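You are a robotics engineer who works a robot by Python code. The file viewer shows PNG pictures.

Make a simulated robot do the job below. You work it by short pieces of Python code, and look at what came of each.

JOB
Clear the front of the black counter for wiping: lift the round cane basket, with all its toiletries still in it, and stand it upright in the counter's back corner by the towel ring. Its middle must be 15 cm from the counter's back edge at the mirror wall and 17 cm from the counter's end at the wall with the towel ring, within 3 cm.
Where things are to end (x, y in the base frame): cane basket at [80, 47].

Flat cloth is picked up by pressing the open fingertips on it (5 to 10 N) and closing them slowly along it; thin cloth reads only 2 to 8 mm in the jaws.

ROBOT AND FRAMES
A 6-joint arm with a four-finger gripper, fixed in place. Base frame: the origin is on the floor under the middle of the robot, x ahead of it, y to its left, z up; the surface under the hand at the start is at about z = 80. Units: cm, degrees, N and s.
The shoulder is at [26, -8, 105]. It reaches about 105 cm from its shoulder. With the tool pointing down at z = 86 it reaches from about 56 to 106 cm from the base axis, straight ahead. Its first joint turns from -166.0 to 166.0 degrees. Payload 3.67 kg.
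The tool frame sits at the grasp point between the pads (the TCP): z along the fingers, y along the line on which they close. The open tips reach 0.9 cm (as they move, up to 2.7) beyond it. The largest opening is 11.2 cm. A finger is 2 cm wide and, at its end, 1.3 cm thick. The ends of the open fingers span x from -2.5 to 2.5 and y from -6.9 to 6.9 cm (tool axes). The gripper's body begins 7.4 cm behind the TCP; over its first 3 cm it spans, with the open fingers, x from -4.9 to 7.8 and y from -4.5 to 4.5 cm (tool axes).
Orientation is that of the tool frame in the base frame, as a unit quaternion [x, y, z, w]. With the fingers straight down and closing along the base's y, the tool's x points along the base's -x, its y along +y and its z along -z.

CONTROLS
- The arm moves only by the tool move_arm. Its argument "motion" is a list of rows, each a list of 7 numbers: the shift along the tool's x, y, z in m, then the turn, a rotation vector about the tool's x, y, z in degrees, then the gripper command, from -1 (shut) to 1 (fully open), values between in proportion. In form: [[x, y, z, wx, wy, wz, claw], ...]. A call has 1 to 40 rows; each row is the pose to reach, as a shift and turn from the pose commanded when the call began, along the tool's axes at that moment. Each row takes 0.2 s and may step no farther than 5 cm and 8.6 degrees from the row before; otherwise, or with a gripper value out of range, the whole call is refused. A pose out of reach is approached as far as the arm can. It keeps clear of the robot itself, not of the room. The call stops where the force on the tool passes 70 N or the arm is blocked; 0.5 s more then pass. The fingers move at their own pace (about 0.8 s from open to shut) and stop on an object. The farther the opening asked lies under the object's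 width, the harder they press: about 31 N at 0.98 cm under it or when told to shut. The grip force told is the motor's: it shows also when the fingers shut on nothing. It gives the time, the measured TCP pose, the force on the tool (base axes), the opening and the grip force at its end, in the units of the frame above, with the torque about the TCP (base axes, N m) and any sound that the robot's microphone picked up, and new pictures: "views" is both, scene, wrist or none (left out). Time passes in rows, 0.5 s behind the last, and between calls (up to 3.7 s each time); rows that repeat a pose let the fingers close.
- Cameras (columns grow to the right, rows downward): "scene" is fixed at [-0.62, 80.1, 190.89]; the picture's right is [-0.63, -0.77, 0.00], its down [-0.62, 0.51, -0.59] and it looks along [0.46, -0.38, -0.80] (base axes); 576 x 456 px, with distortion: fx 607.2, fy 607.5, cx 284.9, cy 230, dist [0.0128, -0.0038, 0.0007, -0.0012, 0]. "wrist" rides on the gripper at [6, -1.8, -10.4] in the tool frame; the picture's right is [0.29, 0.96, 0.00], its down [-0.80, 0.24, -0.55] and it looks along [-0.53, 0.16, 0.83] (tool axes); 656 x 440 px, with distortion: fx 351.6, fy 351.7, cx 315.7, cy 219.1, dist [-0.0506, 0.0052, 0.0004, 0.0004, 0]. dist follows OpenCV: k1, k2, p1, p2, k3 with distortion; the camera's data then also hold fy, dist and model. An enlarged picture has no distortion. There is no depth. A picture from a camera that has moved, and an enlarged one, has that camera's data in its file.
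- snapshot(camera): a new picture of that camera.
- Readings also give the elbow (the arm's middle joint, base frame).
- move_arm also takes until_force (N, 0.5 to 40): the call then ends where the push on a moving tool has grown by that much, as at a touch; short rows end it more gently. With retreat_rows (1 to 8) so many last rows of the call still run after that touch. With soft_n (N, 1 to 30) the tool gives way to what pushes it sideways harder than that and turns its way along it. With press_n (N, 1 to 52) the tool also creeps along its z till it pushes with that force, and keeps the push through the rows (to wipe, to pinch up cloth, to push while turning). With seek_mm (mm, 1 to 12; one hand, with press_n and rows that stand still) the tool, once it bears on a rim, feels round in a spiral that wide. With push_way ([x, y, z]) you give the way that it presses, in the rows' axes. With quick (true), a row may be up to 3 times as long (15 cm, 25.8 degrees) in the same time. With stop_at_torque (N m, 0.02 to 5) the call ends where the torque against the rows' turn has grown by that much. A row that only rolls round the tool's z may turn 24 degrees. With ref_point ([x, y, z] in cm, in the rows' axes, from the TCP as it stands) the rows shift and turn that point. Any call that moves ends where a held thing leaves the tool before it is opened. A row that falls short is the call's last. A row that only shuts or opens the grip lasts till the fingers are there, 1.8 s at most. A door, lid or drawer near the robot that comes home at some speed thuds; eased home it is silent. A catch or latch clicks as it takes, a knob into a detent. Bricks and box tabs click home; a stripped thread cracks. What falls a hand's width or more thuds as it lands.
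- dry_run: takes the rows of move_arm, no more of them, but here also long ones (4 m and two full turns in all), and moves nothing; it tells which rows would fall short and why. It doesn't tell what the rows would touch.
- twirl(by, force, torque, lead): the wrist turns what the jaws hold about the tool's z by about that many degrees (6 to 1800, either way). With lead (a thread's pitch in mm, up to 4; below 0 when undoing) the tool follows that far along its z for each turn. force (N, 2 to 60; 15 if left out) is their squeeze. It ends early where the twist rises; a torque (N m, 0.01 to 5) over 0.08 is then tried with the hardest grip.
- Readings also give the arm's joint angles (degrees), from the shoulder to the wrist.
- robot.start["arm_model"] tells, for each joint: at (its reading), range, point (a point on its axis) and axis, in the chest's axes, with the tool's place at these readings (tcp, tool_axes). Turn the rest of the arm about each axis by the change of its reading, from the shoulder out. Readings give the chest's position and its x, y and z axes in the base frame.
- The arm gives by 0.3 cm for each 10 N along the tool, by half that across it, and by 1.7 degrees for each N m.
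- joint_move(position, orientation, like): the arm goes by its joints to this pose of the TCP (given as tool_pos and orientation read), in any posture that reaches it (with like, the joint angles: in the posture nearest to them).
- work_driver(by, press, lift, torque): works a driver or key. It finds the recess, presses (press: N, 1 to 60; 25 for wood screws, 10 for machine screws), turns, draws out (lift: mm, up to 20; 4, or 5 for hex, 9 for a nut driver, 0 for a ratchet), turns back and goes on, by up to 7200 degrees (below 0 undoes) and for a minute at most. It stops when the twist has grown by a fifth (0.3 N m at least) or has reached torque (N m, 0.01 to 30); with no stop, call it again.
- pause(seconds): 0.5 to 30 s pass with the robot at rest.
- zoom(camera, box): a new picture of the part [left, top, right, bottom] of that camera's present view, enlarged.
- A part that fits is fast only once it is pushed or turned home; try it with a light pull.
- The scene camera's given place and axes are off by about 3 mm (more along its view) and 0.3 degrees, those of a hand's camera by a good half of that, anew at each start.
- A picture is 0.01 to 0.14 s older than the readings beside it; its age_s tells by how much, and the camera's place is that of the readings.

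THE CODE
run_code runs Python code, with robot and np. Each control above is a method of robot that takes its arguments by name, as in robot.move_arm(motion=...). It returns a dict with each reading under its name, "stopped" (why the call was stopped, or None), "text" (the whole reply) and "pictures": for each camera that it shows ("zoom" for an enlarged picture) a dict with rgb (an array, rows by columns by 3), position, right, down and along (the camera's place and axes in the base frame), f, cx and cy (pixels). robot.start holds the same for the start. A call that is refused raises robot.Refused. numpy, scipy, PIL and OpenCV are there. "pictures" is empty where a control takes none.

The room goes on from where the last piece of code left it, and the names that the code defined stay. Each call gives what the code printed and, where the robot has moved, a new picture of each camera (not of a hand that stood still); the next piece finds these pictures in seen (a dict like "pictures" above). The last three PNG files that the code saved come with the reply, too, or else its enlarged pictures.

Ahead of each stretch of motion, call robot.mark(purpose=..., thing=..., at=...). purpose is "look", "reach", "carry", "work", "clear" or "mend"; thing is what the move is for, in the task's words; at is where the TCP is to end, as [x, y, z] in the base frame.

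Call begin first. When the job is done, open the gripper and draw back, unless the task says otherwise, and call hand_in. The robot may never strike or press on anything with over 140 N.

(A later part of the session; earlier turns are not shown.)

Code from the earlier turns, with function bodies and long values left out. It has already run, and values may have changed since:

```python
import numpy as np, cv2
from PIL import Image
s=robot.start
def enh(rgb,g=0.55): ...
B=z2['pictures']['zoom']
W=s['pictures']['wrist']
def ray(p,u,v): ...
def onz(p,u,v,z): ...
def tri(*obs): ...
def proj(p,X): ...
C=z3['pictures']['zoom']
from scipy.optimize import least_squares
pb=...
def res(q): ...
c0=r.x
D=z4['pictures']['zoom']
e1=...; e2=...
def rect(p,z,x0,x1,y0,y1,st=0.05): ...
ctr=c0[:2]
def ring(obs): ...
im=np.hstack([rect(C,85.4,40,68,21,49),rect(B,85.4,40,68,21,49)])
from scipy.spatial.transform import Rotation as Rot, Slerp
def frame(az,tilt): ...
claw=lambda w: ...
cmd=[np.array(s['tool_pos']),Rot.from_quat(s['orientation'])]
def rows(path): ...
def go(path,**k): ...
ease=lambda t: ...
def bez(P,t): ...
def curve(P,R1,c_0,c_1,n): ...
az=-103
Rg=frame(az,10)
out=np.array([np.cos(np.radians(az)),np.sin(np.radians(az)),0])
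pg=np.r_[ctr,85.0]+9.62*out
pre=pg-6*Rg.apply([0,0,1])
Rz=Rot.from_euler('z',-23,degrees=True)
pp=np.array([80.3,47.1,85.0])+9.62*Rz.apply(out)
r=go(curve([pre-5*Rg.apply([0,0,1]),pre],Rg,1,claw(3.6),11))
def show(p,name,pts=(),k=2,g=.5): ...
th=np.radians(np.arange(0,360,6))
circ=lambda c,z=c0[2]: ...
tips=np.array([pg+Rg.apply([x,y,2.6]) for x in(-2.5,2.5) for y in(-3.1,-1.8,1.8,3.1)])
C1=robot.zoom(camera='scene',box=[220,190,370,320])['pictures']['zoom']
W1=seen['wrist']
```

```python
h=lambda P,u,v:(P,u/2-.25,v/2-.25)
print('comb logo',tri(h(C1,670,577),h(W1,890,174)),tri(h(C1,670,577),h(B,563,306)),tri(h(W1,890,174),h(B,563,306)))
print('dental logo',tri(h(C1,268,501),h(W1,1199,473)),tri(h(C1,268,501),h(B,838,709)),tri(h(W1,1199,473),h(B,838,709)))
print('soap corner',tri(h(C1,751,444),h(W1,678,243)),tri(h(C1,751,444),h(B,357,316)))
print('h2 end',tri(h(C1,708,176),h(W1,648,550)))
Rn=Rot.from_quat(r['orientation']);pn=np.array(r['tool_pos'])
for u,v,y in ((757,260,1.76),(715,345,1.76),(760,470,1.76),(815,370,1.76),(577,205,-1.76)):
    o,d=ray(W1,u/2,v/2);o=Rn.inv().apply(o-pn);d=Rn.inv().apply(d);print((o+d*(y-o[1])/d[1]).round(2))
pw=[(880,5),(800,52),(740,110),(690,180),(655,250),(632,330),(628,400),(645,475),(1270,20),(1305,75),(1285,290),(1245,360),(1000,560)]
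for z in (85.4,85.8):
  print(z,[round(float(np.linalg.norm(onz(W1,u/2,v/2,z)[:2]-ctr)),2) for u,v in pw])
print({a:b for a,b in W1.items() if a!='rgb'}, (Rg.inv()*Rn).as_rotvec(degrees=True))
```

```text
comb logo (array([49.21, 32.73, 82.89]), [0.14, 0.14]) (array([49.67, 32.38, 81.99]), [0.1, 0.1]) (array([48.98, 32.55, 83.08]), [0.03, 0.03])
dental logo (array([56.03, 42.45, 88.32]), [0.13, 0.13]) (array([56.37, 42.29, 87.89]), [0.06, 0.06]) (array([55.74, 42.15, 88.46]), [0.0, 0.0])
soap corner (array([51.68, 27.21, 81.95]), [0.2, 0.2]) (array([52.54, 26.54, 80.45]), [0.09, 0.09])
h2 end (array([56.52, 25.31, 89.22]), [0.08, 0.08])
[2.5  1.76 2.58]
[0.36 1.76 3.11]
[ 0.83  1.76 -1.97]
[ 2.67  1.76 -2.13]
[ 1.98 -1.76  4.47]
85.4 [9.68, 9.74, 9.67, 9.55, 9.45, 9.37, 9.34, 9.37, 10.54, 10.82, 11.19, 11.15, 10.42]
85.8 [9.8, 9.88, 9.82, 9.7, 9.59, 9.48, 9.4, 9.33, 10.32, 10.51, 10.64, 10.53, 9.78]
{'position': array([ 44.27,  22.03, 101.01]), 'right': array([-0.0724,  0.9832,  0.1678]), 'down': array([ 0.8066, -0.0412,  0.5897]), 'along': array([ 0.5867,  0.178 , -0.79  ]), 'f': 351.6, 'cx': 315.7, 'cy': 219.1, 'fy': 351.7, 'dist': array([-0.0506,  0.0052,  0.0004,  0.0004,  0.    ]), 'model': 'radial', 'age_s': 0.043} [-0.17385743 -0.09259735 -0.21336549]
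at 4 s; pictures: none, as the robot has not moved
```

```python
def adj(P,d):
    R=Rot.from_rotvec(d[3:],degrees=True);Q=dict(P);Q['position']=P['position']+d[:3]
    for k in('right','down','along'):Q[k]=R.apply(P[k])
    return Q
feats=[((670,577),(563,306),(890,174)),((268,501),(838,709),(1199,473)),((751,444),(357,316),(678,243)),((129,496),(945,824),(1302,541)),((728,638),(581,208),(902,68)),((784,578),(461,194),(790,120))]
pc1=[(245,355),(330,270),(450,222),(580,215),(690,246),(845,390),(865,480),(838,600),(780,676),(660,745),(520,766),(380,733),(272,657)]
def res(q):
    Cs=adj(C1,q[4:10]);Bs=adj(B,q[10:16]);Ws=adj(W1,q[16:22]);o=[]
    for i,f in enumerate(feats):
        X=q[22+3*i:25+3*i]
        for P,uv in zip((Cs,Bs,Ws),f): o+=list((proj(P,X)[0]-(np.array(uv)/2-.25))/1.0)
    for P,pts in((Cs,np.array(pc1)/2-.25),(Bs,pb),(Ws,np.array(pw)/2-.25)):
        o+=[(np.linalg.norm(onz(P,u,v,q[2])[:2]-q[:2])-q[3])/.1 for u,v in pts]
    return np.r_[o,q[4:10]/[.3,.3,.4,.3,.3,.3],q[10:16]/[.2,.2,.2,.3,.3,.3],q[16:22]/[.15,.15,.15,.25,.25,.25]]
q0=np.r_[c0,np.zeros(18),np.concatenate([tri(h(C1,*f[0]),h(W1,*f[2]))[0] for f in feats])]
ba=least_squares(res,q0);q=ba.x;print(q[:4].round(2),q[4:22].reshape(3,6).round(2),q[22:].reshape(-1,3).round(2),np.abs(ba.fun).max(),sep='\n')
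```

```text
[53.17 34.88 85.87  9.82]
[[ 0.02 -0.01 -0.03 -0.01  0.08  0.07]
 [-0.04  0.1  -0.14  0.06 -0.39  0.32]
 [ 0.02 -0.05  0.08 -0.31 -0.07 -0.24]]
[[49.3  32.7  82.67]
 [56.13 42.45 88.17]
 [51.85 27.15 81.62]
 [57.81 46.03 89.84]
 [46.7  32.57 82.15]
 [47.78 29.6  81.62]]
7.243633317967863
at 4 s; pictures: none, as the robot has not moved
```

```python
c0=q[:4].copy();ctr=c0[:2]
pg=np.r_[ctr,85.5]+9.6*out
r=go(curve([pg-3*Rg.apply([0,0,1]),pg],Rg,claw(3.6),claw(3.6),7),until_force=6)
if not r['stopped']:
    r=go([(pg,Rg,claw(w)) for w in(2.6,1.7,0,0)])
C2=robot.zoom(camera='scene',box=[220,190,370,320])['pictures']['zoom'];show(C2,'a.png')
show(robot.snapshot(camera='wrist')['pictures']['wrist'],'b.png')
```

```text
None
clock: 6.2
tool_pos: [50.88, 25.5, 85.6]
orientation: [0.111, 0.99, 0.088, 0.011]
force: [-0.2, -0.1, -0.5]
ft_torque: [0.04, -0.02, 0.01]
grip_width: 3.52
grasp_force: 0.1
joint angles: [-61.4, 22.6, 0.0, 134.3, 10.8, 13.5, 63.9]
elbow: [35.56, 9.47, 142.51]
joints allow a turn about the tool's z of: [110.0, -230.0]
chest position: [26.09, 0.01, 105.01]
chest axes: [[1.0, 0.0, -0.0013], [0.0, 1.0, -0.0006], [0.0013, 0.0006, 1.0]]
None
clock: 8.0
tool_pos: [50.89, 25.48, 85.57]
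orientation: [0.112, 0.99, 0.088, 0.01]
force: [0.6, -1.0, 0.9]
mean force: [0.04, -0.09, 0.1]
ft_torque: [0.01, 0.01, -0.09]
grip_width: 1.09
grasp_force: 30.7
joint angles: [-61.3, 22.7, 0.0, 134.1, 11.2, 13.7, 63.5]
elbow: [35.56, 9.47, 142.51]
joints allow a turn about the tool's z of: [110.0, -230.0]
chest position: [26.09, 0.0, 105.01]
chest axes: [[1.0, 0.0, -0.0013], [0.0, 1.0, -0.0006], [0.0013, 0.0006, 1.0]]
at 8 s; pictures: scene, wrist, a.png, b.png
```

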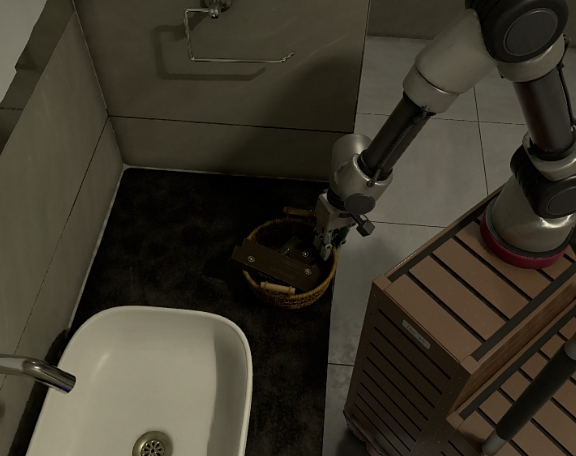

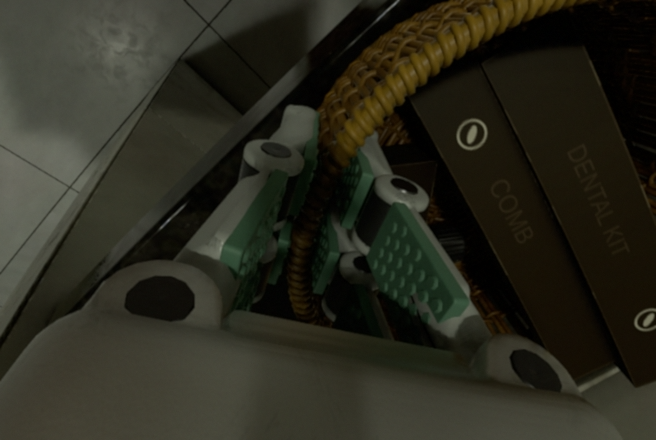

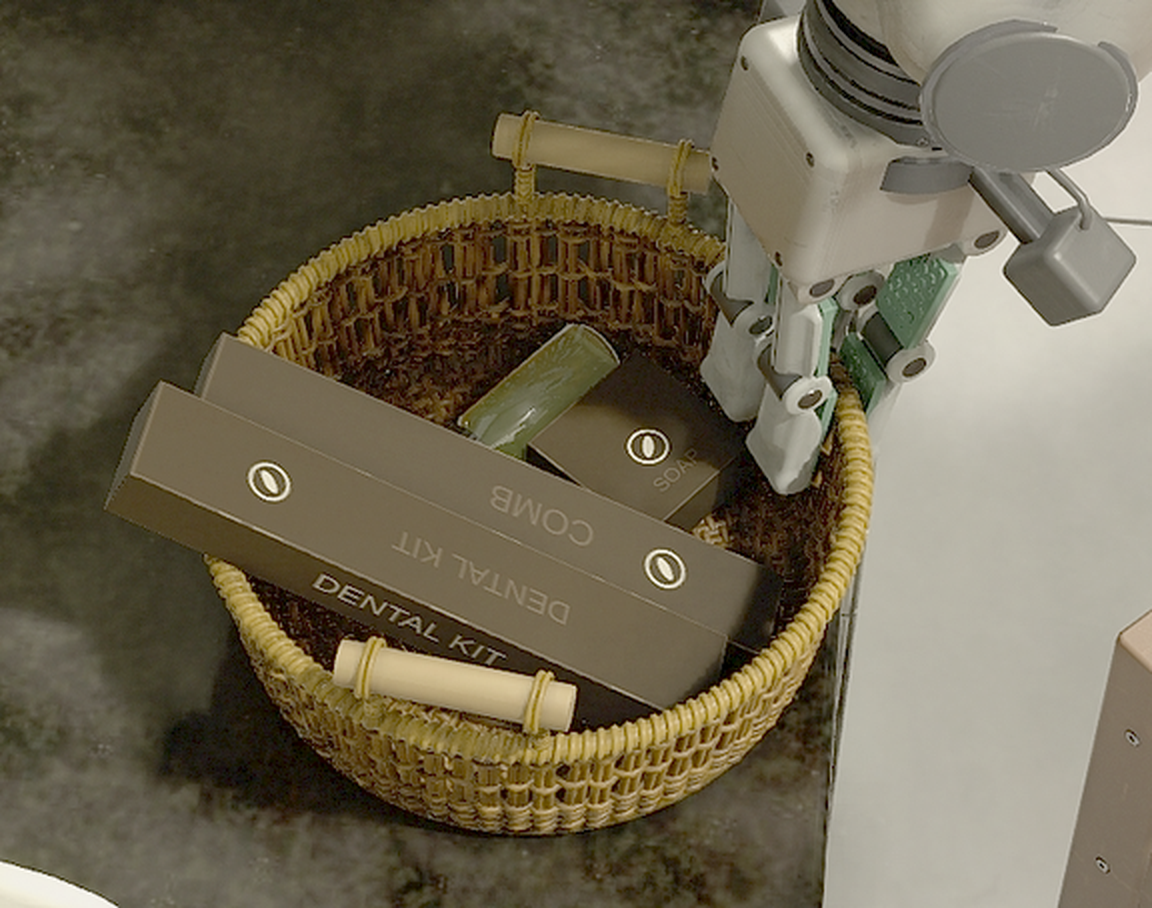

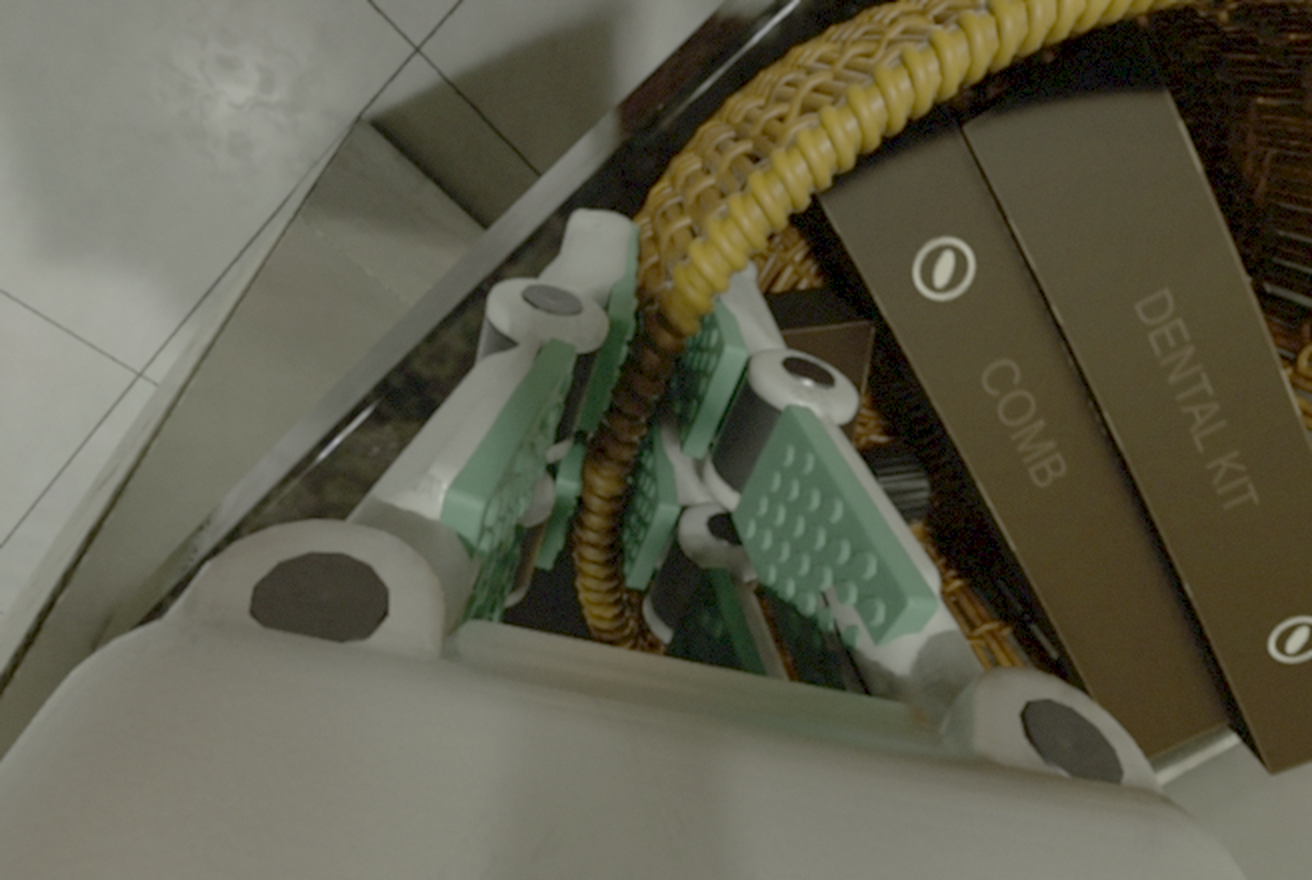

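```python
pp=np.array([80.1,47.2,85.5])+9.6*Rz.apply(out)
robot.mark(purpose='carry',thing='cane basket',at=pp.round(1).tolist())
r=go(curve([pg+[0,0,3],pg+[0.8,0.5,4.5]],Rg,-1,-1,7))
C3=robot.zoom(camera='scene',box=[220,190,370,320])['pictures']['zoom'];show(C3,'a.png')
W3=robot.snapshot(camera='wrist')['pictures']['wrist'];show(W3,'b.png')
```

```text
stopped in row 7: the held thing left the tool; the commanded pose is now the measured one
clock: 10.0
tool_pos: [51.83, 26.02, 90.16]
orientation: [0.111, 0.99, 0.088, 0.011]
force: [0.4, -0.1, -0.8]
ft_torque: [-0.01, -0.01, 0.02]
grip_width: 0.0
grasp_force: 23.7
joint angles: [-60.6, 17.1, 0.0, 132.0, 7.6, 21.2, 66.5]
elbow: [33.96, 6.05, 144.3]
joints allow a turn about the tool's z of: [100.0, -240.0]
chest position: [26.08, -0.01, 105.01]
chest axes: [[1.0, 0.0, -0.0013], [0.0, 1.0, -0.0005], [0.0013, 0.0005, 1.0]]
stopped in row 7: the held thing left the tool; the commanded pose is now the measured one
at 10 s; pictures: scene, wrist, a.png, b.png
```

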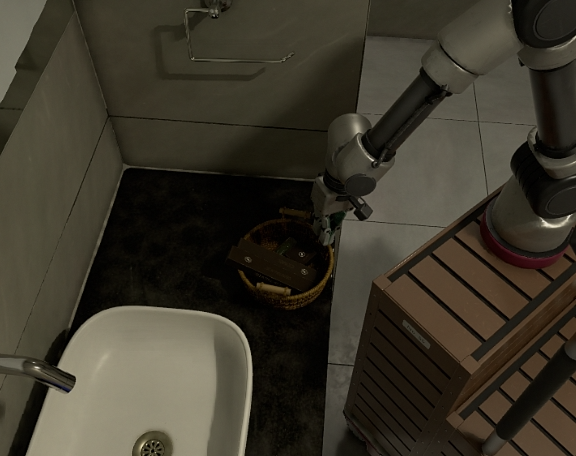

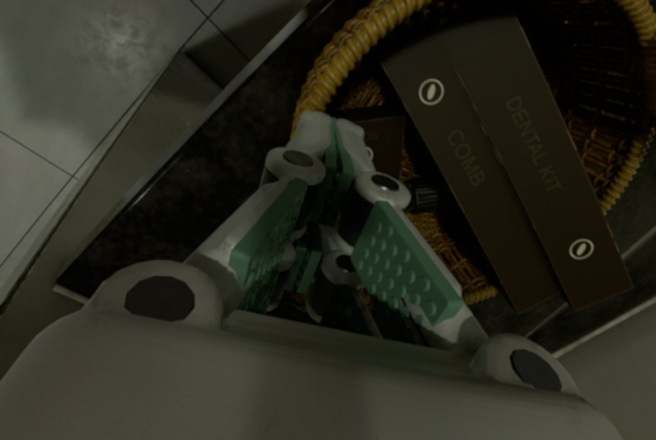

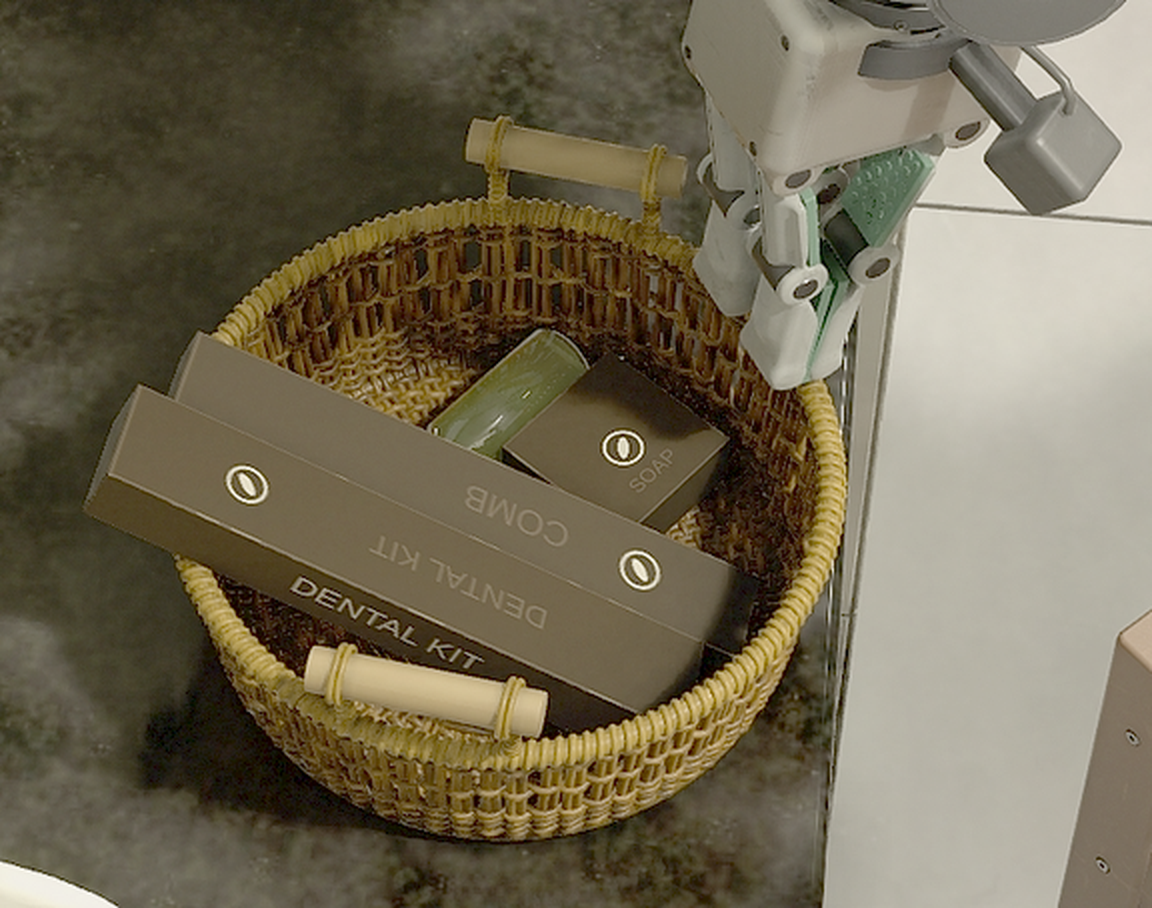

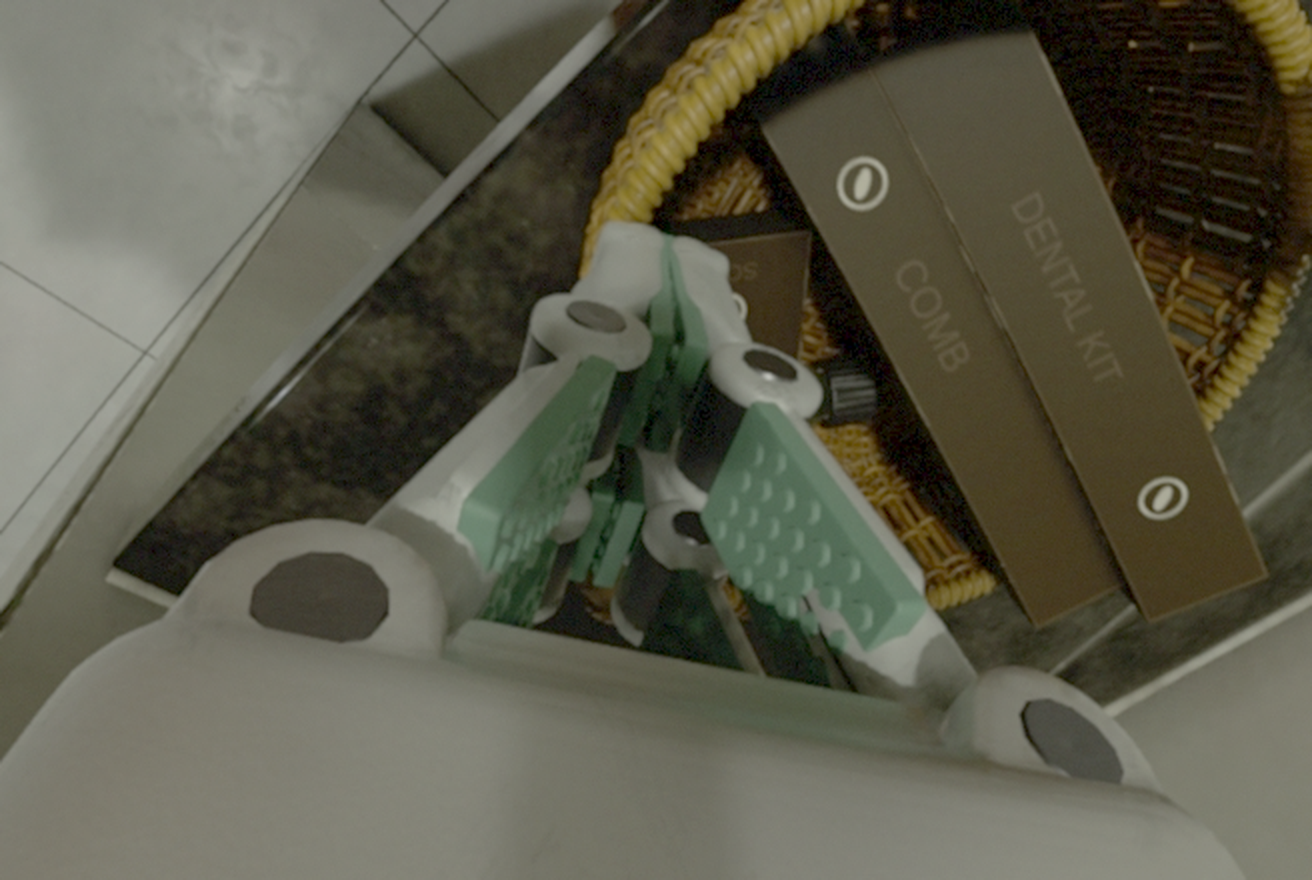

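```python
for n,a,b,c,z in (('h1 L',(352,676),(341,663),(311,668),89.2),('h1 R',(586,716),(575,708),(547,715),89.2),('h2 L',(491,142),(496,134),(470,140),89.2),('h2 ring R',(676,168),(682,165),(654,170),89.2),('soap',(646,454),(648,446),(623,448),81.9),('comb',(670,577),(665,568),(640,570),82.8),('dental',(268,501),(269,481),(247,484),88.3)):
    print(n,[onz(*h(C1,*p),z)[:2].round(2) for p in(a,b,c)])
pc3=[(225,338),(300,268),(420,220),(550,213),(660,243),(820,400),(835,480),(812,590),(750,672),(640,737),(500,759),(350,724),(245,648),(195,578)]
pw3=[(830,10),(760,55),(700,110),(655,170),(630,210),(1265,15),(1298,70),(1280,300),(1235,385),(1212,415),(965,592)]
for P,pts in((C1,pc1),(C3,pc3),(W1,pw),(W3,pw3)):
    f=least_squares(lambda c:[np.linalg.norm(onz(*h(P,u,v),85.9)[:2]-c)-9.82 for u,v in pts],ctr);print(f.x.round(2),f.fun.std().round(2))
print('soap',tri(h(C3,623,448),h(W3,725,308)), tri(h(C3,640,570),h(W3,862,184)),tri(h(C3,247,484),h(W3,1163,498)))
print('soap corners',[onz(*h(C3,u,v),82).round(1) for u,v in((728,436),(609,354),(503,449))],'comb',onz(*h(C3,755,575),81.8).round(1))
```

```text
h1 L [array([49.58, 44.47]), array([50.11, 44.45]), array([50.51, 45.19])]
h1 R [array([44.47, 40.26]), array([44.85, 40.33]), array([45.17, 41.07])]
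h2 L [array([61.8, 29.5]), array([61.94, 29.19]), array([62.27, 29.95])]
h2 ring R [array([57.46, 25.79]), array([57.43, 25.58]), array([57.83, 26.36])]
soap [array([53.71, 29.94]), array([53.89, 29.7 ]), array([54.33, 30.34])]
comb [array([49.4 , 32.69]), array([49.74, 32.6 ]), array([50.16, 33.23])]
dental [array([56.2, 42.4]), array([56.73, 41.95]), array([57.05, 42.51])]
[53.2  34.86] 0.02
[53.86 35.41] 0.05
[53.04 35.02] 0.09
[53.92 35.57] 0.07
soap (array([54.13, 30.38, 81.92]), [0.17, 0.17]) (array([50.05, 33.24, 82.83]), [0.09, 0.09]) (array([57.13, 42.43, 87.98]), [0.09, 0.09])
soap corners [array([52.6, 27.6, 82. ]), array([57.3, 28.4, 82. ]), array([56.6, 33.3, 82. ])] comb [48.3 30.2 81.8]
at 10 s; pictures: none, as the robot has not moved
```

```python
ctr=np.array([53.87,35.45]);pg=np.array([51.42,26.27,85.1]);ax=Rg.apply([0,0,1])
robot.mark(purpose='mend',thing='cane basket',at=pg.round(1).tolist())
p1=pg-4.6*ax
path=curve([p1],Rg,claw(3.2),claw(3.2),4)+[(p1+(pg-p1)*t,Rg,claw(3.2)) for t in(.1,.3,.55,.8,.95,1,1,1)]
r=go(path,until_force=6)
if not r['stopped']:
    r=go([(pg,Rg,-1)]*3)
    C4=robot.zoom(camera='scene',box=[220,190,370,320])['pictures']['zoom']
    W4=robot.snapshot(camera='wrist')['pictures']['wrist'];show(W4,'c.png')
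    r=go(curve([pg+[0,0,1.5]],Rg,-1,-1,6)+[(pg+[0,0,1.5],Rg,-1)]*2)
C5=robot.zoom(camera='scene',box=[220,190,370,320])['pictures']['zoom'];show(C5,'a.png')
W5=robot.snapshot(camera='wrist')['pictures']['wrist'];show(W5,'b.png')
```

```text
None
clock: 13.3
tool_pos: [51.51, 26.31, 85.13]
orientation: [0.112, 0.99, 0.087, 0.01]
force: [0.0, 0.2, -0.5]
mean force: [0.17, -0.47, -0.07]
ft_torque: [-0.01, 0.0, -0.01]
grip_width: 3.2
grasp_force: 0.1
joint angles: [-61.2, 24.0, 0.0, 132.7, 11.3, 13.8, 63.2]
elbow: [35.94, 10.27, 142.34]
joints allow a turn about the tool's z of: [110.0, -230.0]
chest position: [26.09, 0.0, 105.01]
chest axes: [[1.0, 0.0, -0.0013], [0.0, 1.0, -0.0006], [0.0013, 0.0006, 1.0]]
None
clock: 14.9
tool_pos: [51.54, 26.28, 85.09]
orientation: [0.111, 0.99, 0.087, 0.011]
force: [-0.4, 0.4, -0.5]
mean force: [0.14, 0.16, 0.24]
ft_torque: [0.01, -0.04, 0.0]
grip_width: 1.12
grasp_force: 30.3
joint angles: [-61.2, 24.1, 0.0, 132.7, 11.2, 13.7, 63.3]
elbow: [36.24, 10.19, 142.15]
joints allow a turn about the tool's z of: [110.0, -230.0]
chest position: [26.09, 0.01, 105.01]
chest axes: [[1.0, 0.0, -0.0013], [0.0, 1.0, -0.0006], [0.0013, 0.0006, 1.0]]
None
clock: 16.6
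tool_pos: [51.42, 26.26, 86.58]
orientation: [0.111, 0.99, 0.084, 0.009]
force: [0.7, -0.6, -1.5]
mean force: [0.4, 0.36, -1.74]
ft_torque: [-0.21, 0.06, 0.01]
grip_width: 1.12
grasp_force: 31.2
joint angles: [-61.2, 22.0, 0.0, 132.6, 9.6, 16.2, 65.0]
elbow: [35.5, 9.36, 142.85]
joints allow a turn about the tool's z of: [110.0, -240.0]
chest position: [26.09, 0.01, 105.01]
chest axes: [[1.0, 0.0, -0.0013], [0.0, 1.0, -0.0006], [0.0013, 0.0006, 1.0]]
at 17 s; pictures: scene, wrist, c.png, a.png, b.png
```

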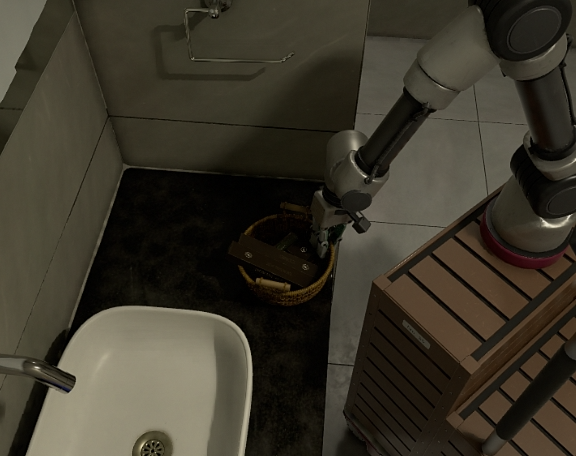

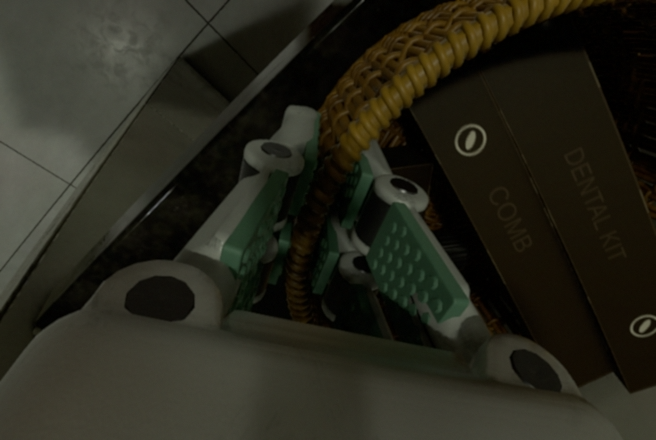

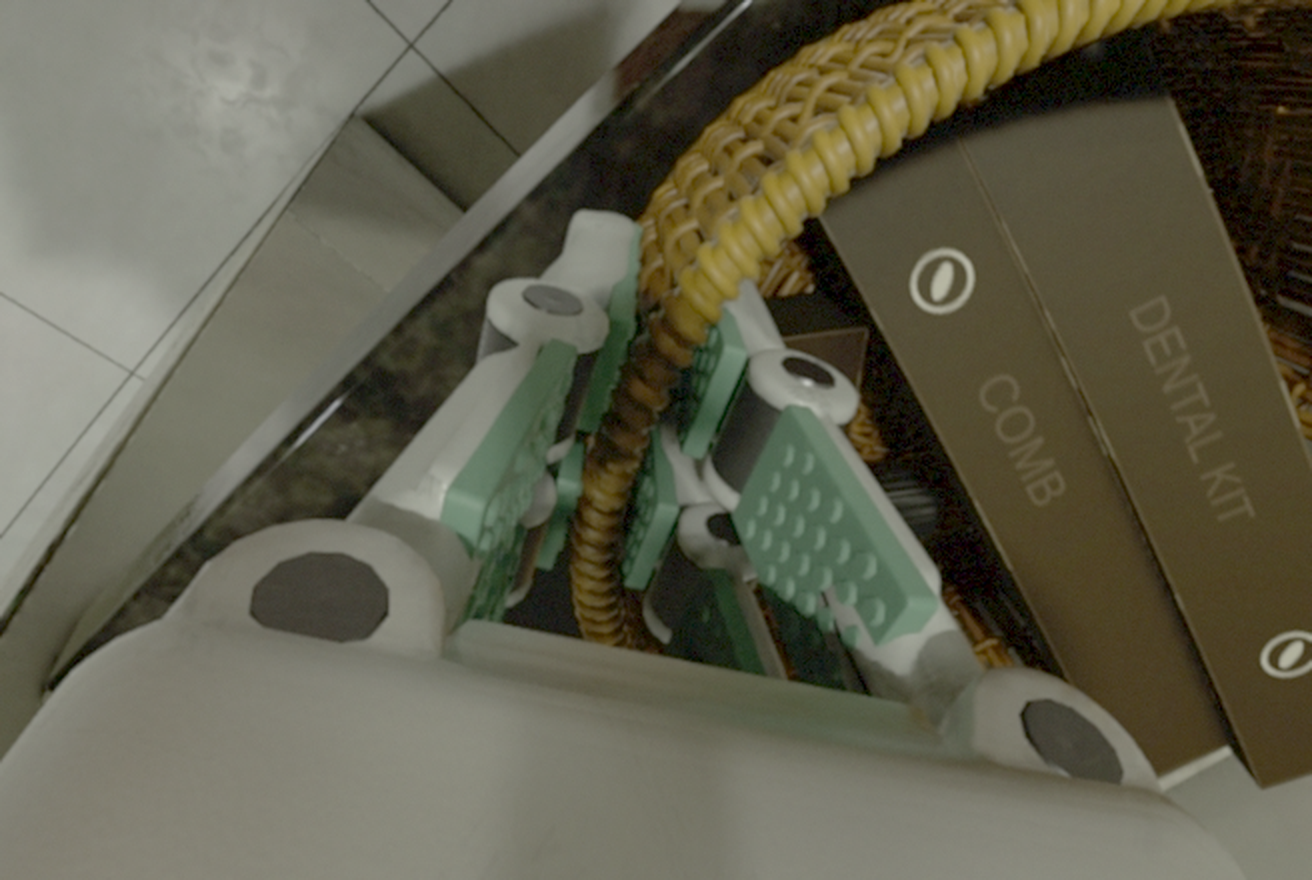

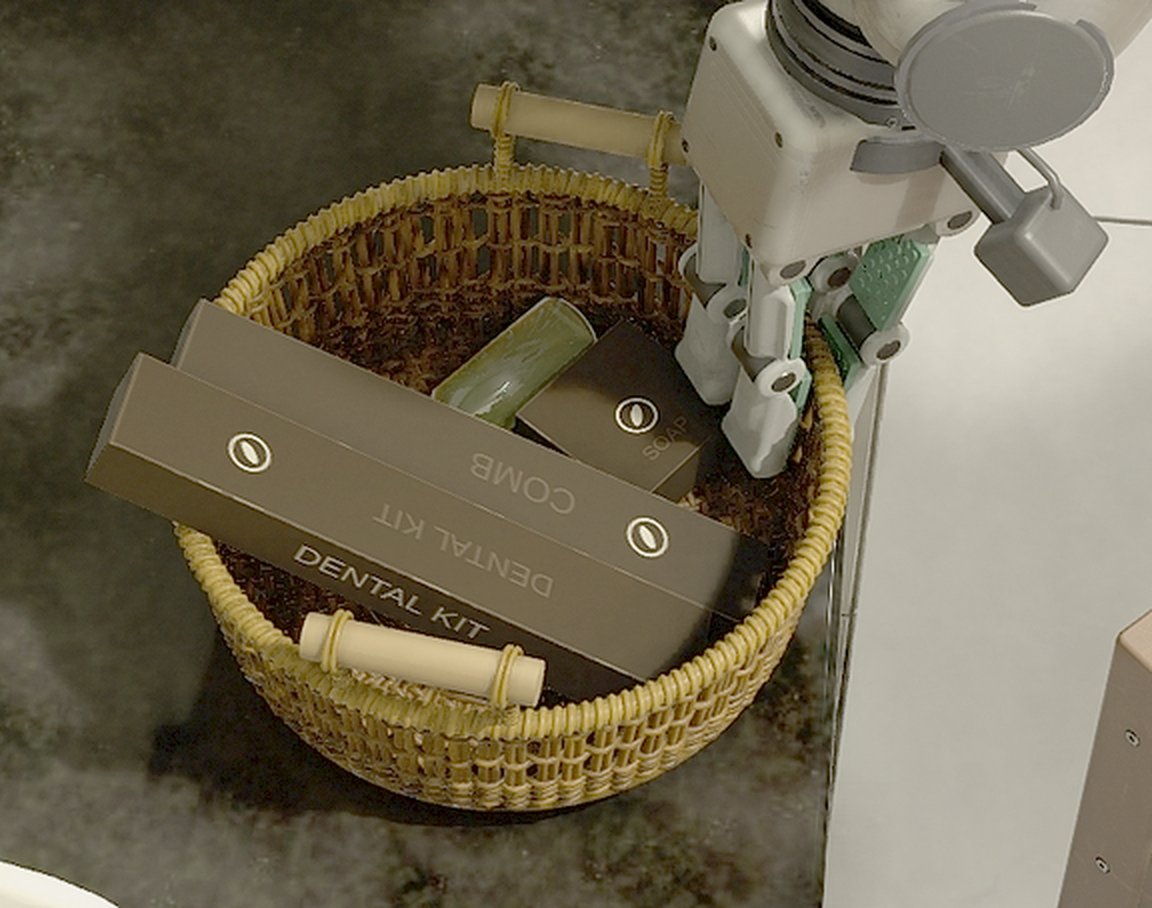

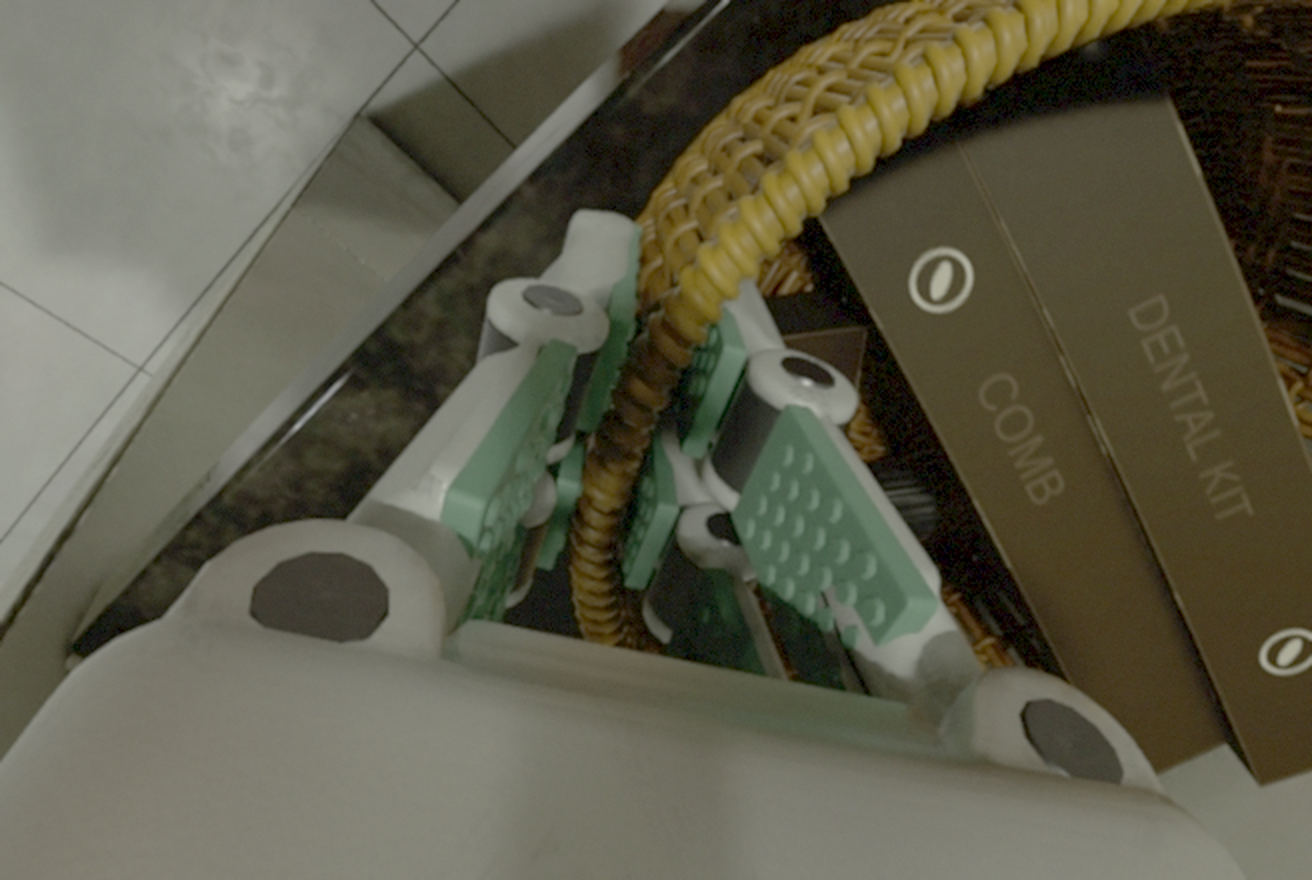

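```python
pc5=[(228,303),(300,238),(420,189),(550,180),(670,213),(825,365),(840,450),(818,555),(755,640),(640,705),(500,724),(360,694),(245,615),(195,540)]
f=least_squares(lambda c:[np.linalg.norm(onz(*h(C5,u,v),87.35)[:2]-c)-9.82 for u,v in pc5],ctr);print(f.x,f.fun.std())
off=np.r_[f.x-pg[:2],0]
pp=np.array([80.0,47.3,pg[2]])-Rz.apply(off);Rp=Rz*Rg;print(pp)
robot.mark(purpose='carry',thing='cane basket',at=pp.round(1).tolist())
r=go(curve([pg+[3,1.8,4.2],pp+[-3,-1.8,4.2],pp+[0,0,1.2]],Rp,-1,-1,20))
C6=robot.zoom(camera='scene',box=[90,120,290,290])['pictures']['zoom'];show(C6,'a.png',[(circ([80,47.3],87.1),(255,0,0))])
```

```text
[53.94895423 35.20649404] 0.049163425454031365
[74.18031896 40.062055   85.1       ]
None
clock: 21.1
tool_pos: [74.02, 40.01, 86.23]
orientation: [0.306, 0.948, 0.084, 0.027]
force: [-0.1, -0.2, -1.5]
ft_torque: [-0.17, 0.1, 0.0]
grip_width: 1.12
grasp_force: 31.1
joint angles: [-50.7, 45.1, 0.0, 87.0, 1.1, 37.7, 85.6]
elbow: [46.87, 17.22, 132.0]
joints allow a turn about the tool's z of: [80.0, -250.0]
chest position: [26.12, 0.06, 105.0]
chest axes: [[1.0, 0.0, -0.0016], [0.0, 1.0, -0.0011], [0.0016, 0.0011, 1.0]]
at 21 s; pictures: scene, wrist, a.png
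```

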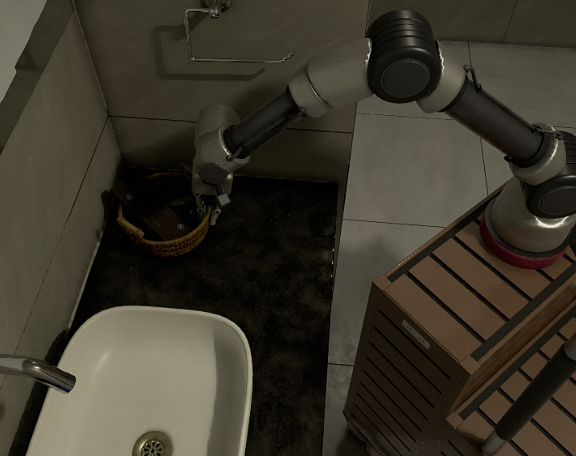

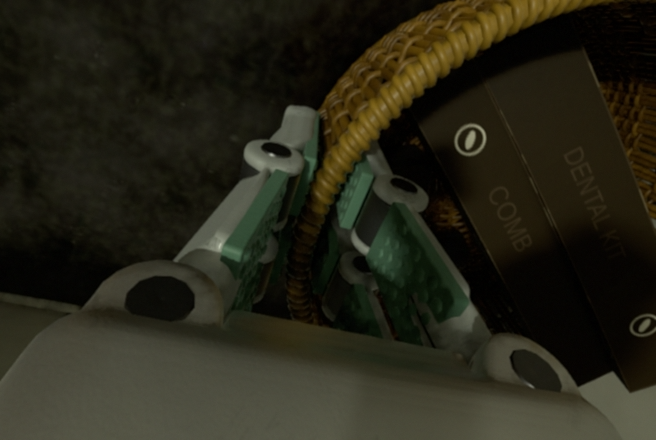

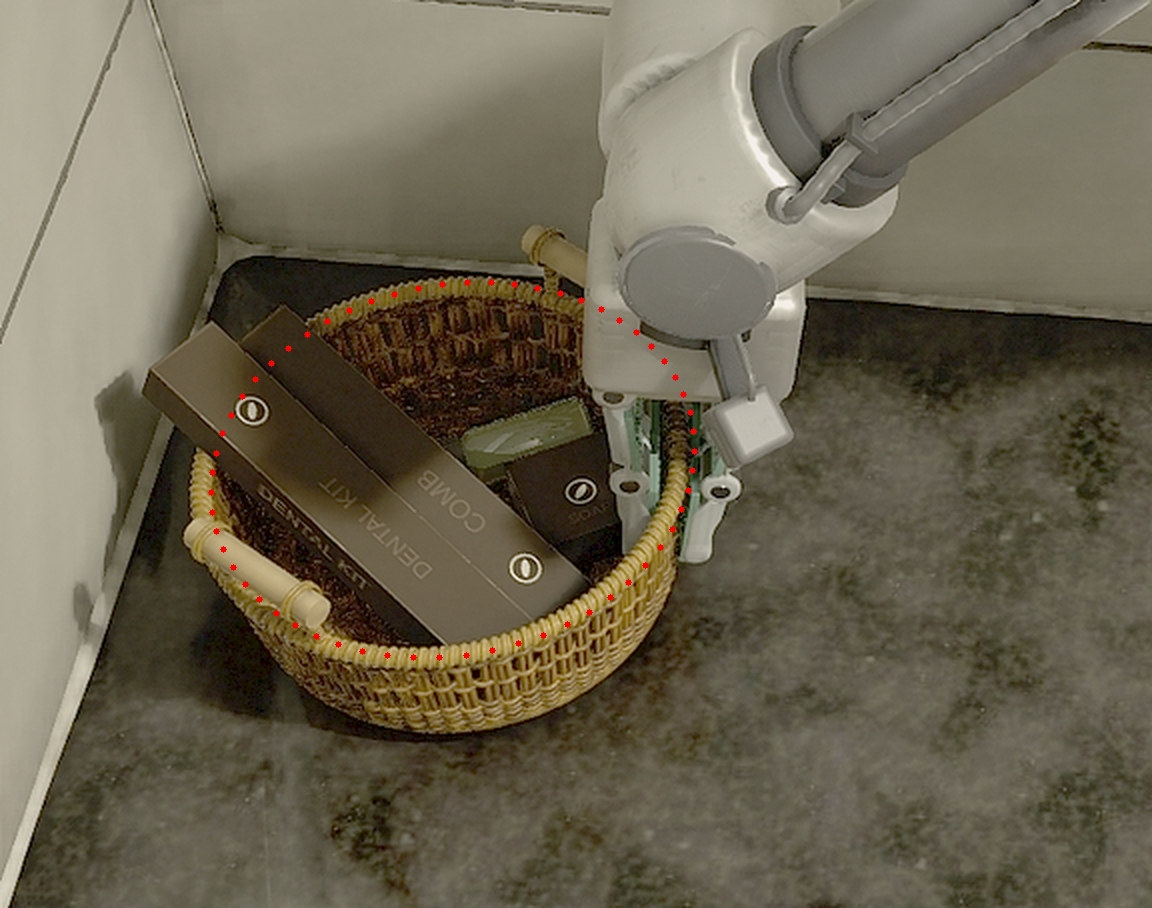

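```python
r=go([(pp+[0,0,z],Rp,-1) for z in(.9,.6,.35,.15,0,-.1)],until_force=3)
```

```text
stopped in row 6: the force on the tool changed by as much as was asked; the commanded pose now lies on the row's line, as far along as the tool got
clock: 23.1
tool_pos: [74.24, 40.31, 85.11]
orientation: [0.306, 0.948, 0.085, 0.028]
force: [-0.7, -1.7, -0.2]
ft_torque: [-0.04, 0.02, -0.02]
grip_width: 1.12
grasp_force: 31.2
joint angles: [-50.6, 46.1, 0.0, 87.1, 0.9, 36.5, 85.7]
elbow: [46.95, 17.94, 131.76]
joints allow a turn about the tool's z of: [80.0, -250.0]
chest position: [26.11, 0.05, 105.0]
chest axes: [[1.0, 0.0, -0.0016], [0.0, 1.0, -0.001], [0.0016, 0.001, 1.0]]
stopped in row 6: the force on the tool changed by as much as was asked; the commanded pose now lies on the row's line, as far along as the tool got
at 23 s; pictures: scene, wrist
```

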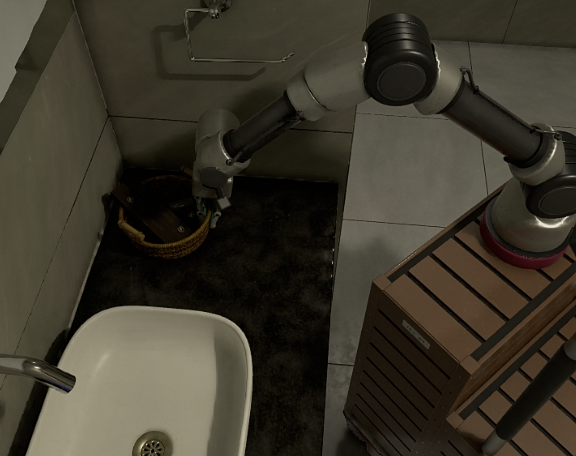

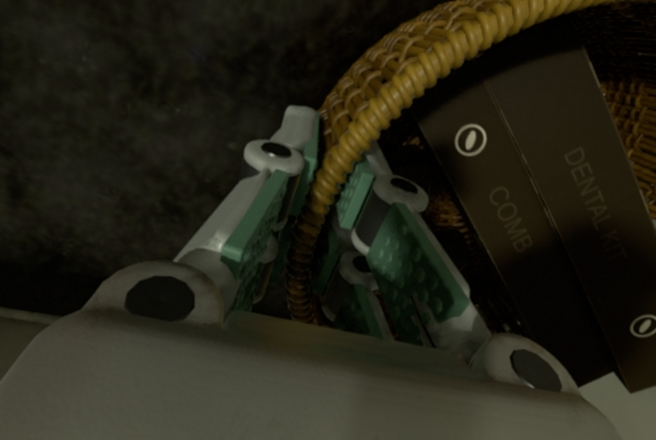

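```python
end=np.array([60,35,98.]);p=cmd[0].copy();Rc=cmd[1];ax=Rc.apply([0,0,1])
robot.mark(purpose='clear',thing='cane basket',at=end.tolist())
r=go([(p,Rc,claw(3.4))])
if r['grip_width']>2.8:
    r=go(curve([p-8*ax,p-12*ax,end],Rc,claw(3.4),claw(3.4),12)[:6]+[(a,b,c) for (a,b,_),c in zip(curve([p-8*ax,p-12*ax,end],Rc,0,0,12)[6:],(0,.35,.7,1,1,1))])
C7=robot.zoom(camera='scene',box=[80,130,260,290])['pictures']['zoom'];show(C7,'a.png',[(circ([80,47],85.9),(255,0,0))])
```

```text
None
clock: 23.9
tool_pos: [74.14, 40.3, 85.2]
orientation: [0.306, 0.948, 0.084, 0.028]
force: [0.5, -0.5, -0.1]
mean force: [-0.05, -0.48, 0.09]
ft_torque: [0.0, 0.03, 0.0]
grip_width: 3.39
grasp_force: 0.0
joint angles: [-50.7, 46.1, 0.0, 87.0, 0.9, 36.7, 85.8]
elbow: [46.95, 17.94, 131.76]
joints allow a turn about the tool's z of: [80.0, -250.0]
chest position: [26.11, 0.05, 105.0]
chest axes: [[1.0, 0.0, -0.0016], [0.0, 1.0, -0.001], [0.0016, 0.001, 1.0]]
None
clock: 26.7
tool_pos: [59.95, 34.89, 98.05]
orientation: [0.305, 0.948, 0.083, 0.03]
force: [-0.3, -0.1, 0.7]
ft_torque: [-0.03, 0.02, 0.02]
grip_width: 11.2
grasp_force: 0.1
joint angles: [-59.6, 20.8, 0.0, 110.5, -2.0, 38.5, 96.7]
elbow: [35.55, 8.33, 143.18]
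joints allow a turn about the tool's z of: [70.0, -270.0]
chest position: [26.09, 0.01, 105.01]
chest axes: [[1.0, 0.0, -0.0013], [0.0, 1.0, -0.0007], [0.0013, 0.0007, 1.0]]
at 27 s; pictures: scene, wrist, a.png
```

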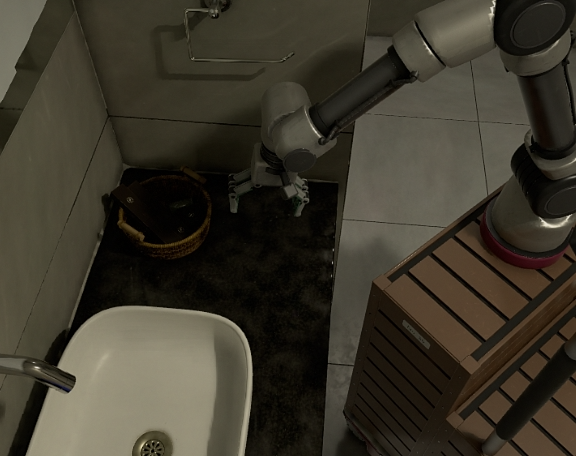

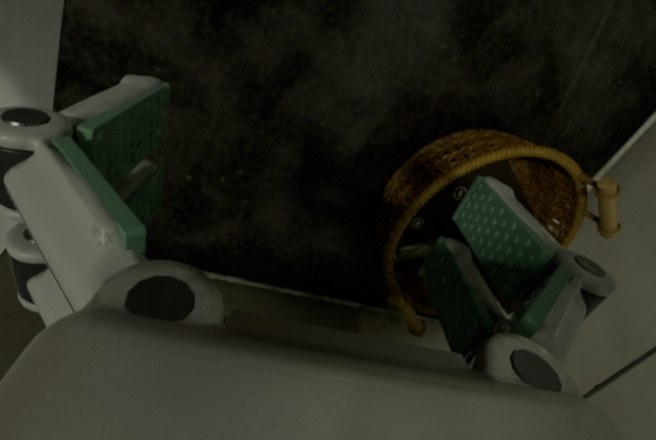

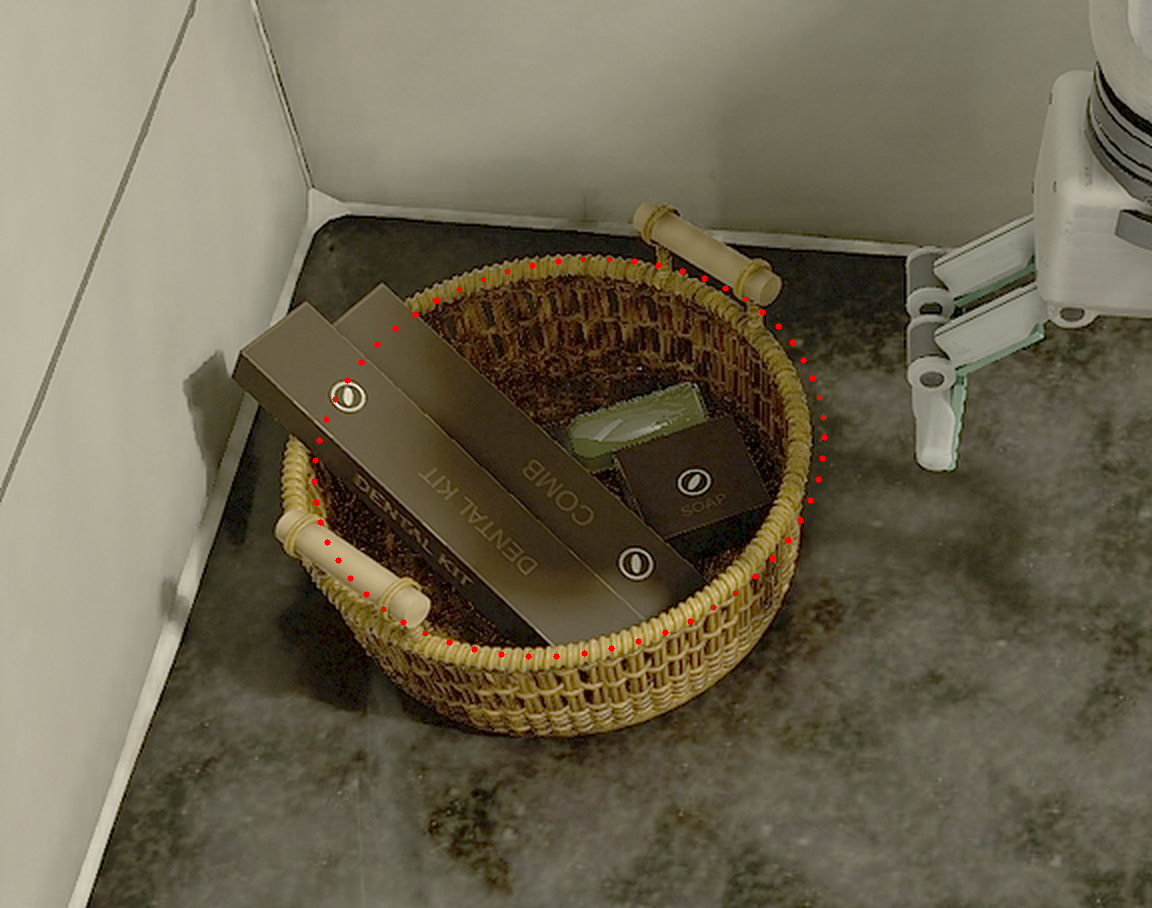

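```python
pc7=[(420,300),(480,274),(560,264),(640,272),(720,303),(778,360),(800,430),(790,500),(745,572),(680,622),(600,651),(520,658),(450,645),(297,450),(295,495)]
f=least_squares(lambda c:[np.linalg.norm(onz(*h(C7,u,v),85.9)[:2]-c)-9.82 for u,v in pc7],[80,47]);print(f.x.round(1),f.fun.std().round(2))
for z in(79.5,80):
    cor=onz(D,125,314,z);d=np.r_[f.x,z]-cor;print(z,'from mirror wall',round(d@e1,1),'from towel wall',round(d@e2,1))
```

```text
[80.4 47.7] 0.12
79.5 from mirror wall 15.2 from towel wall 17.6
80 from mirror wall 15.0 from towel wall 17.1
at 27 s; pictures: none, as the robot has not moved
```

Request:
hand_in()

```text
Handed in.
```

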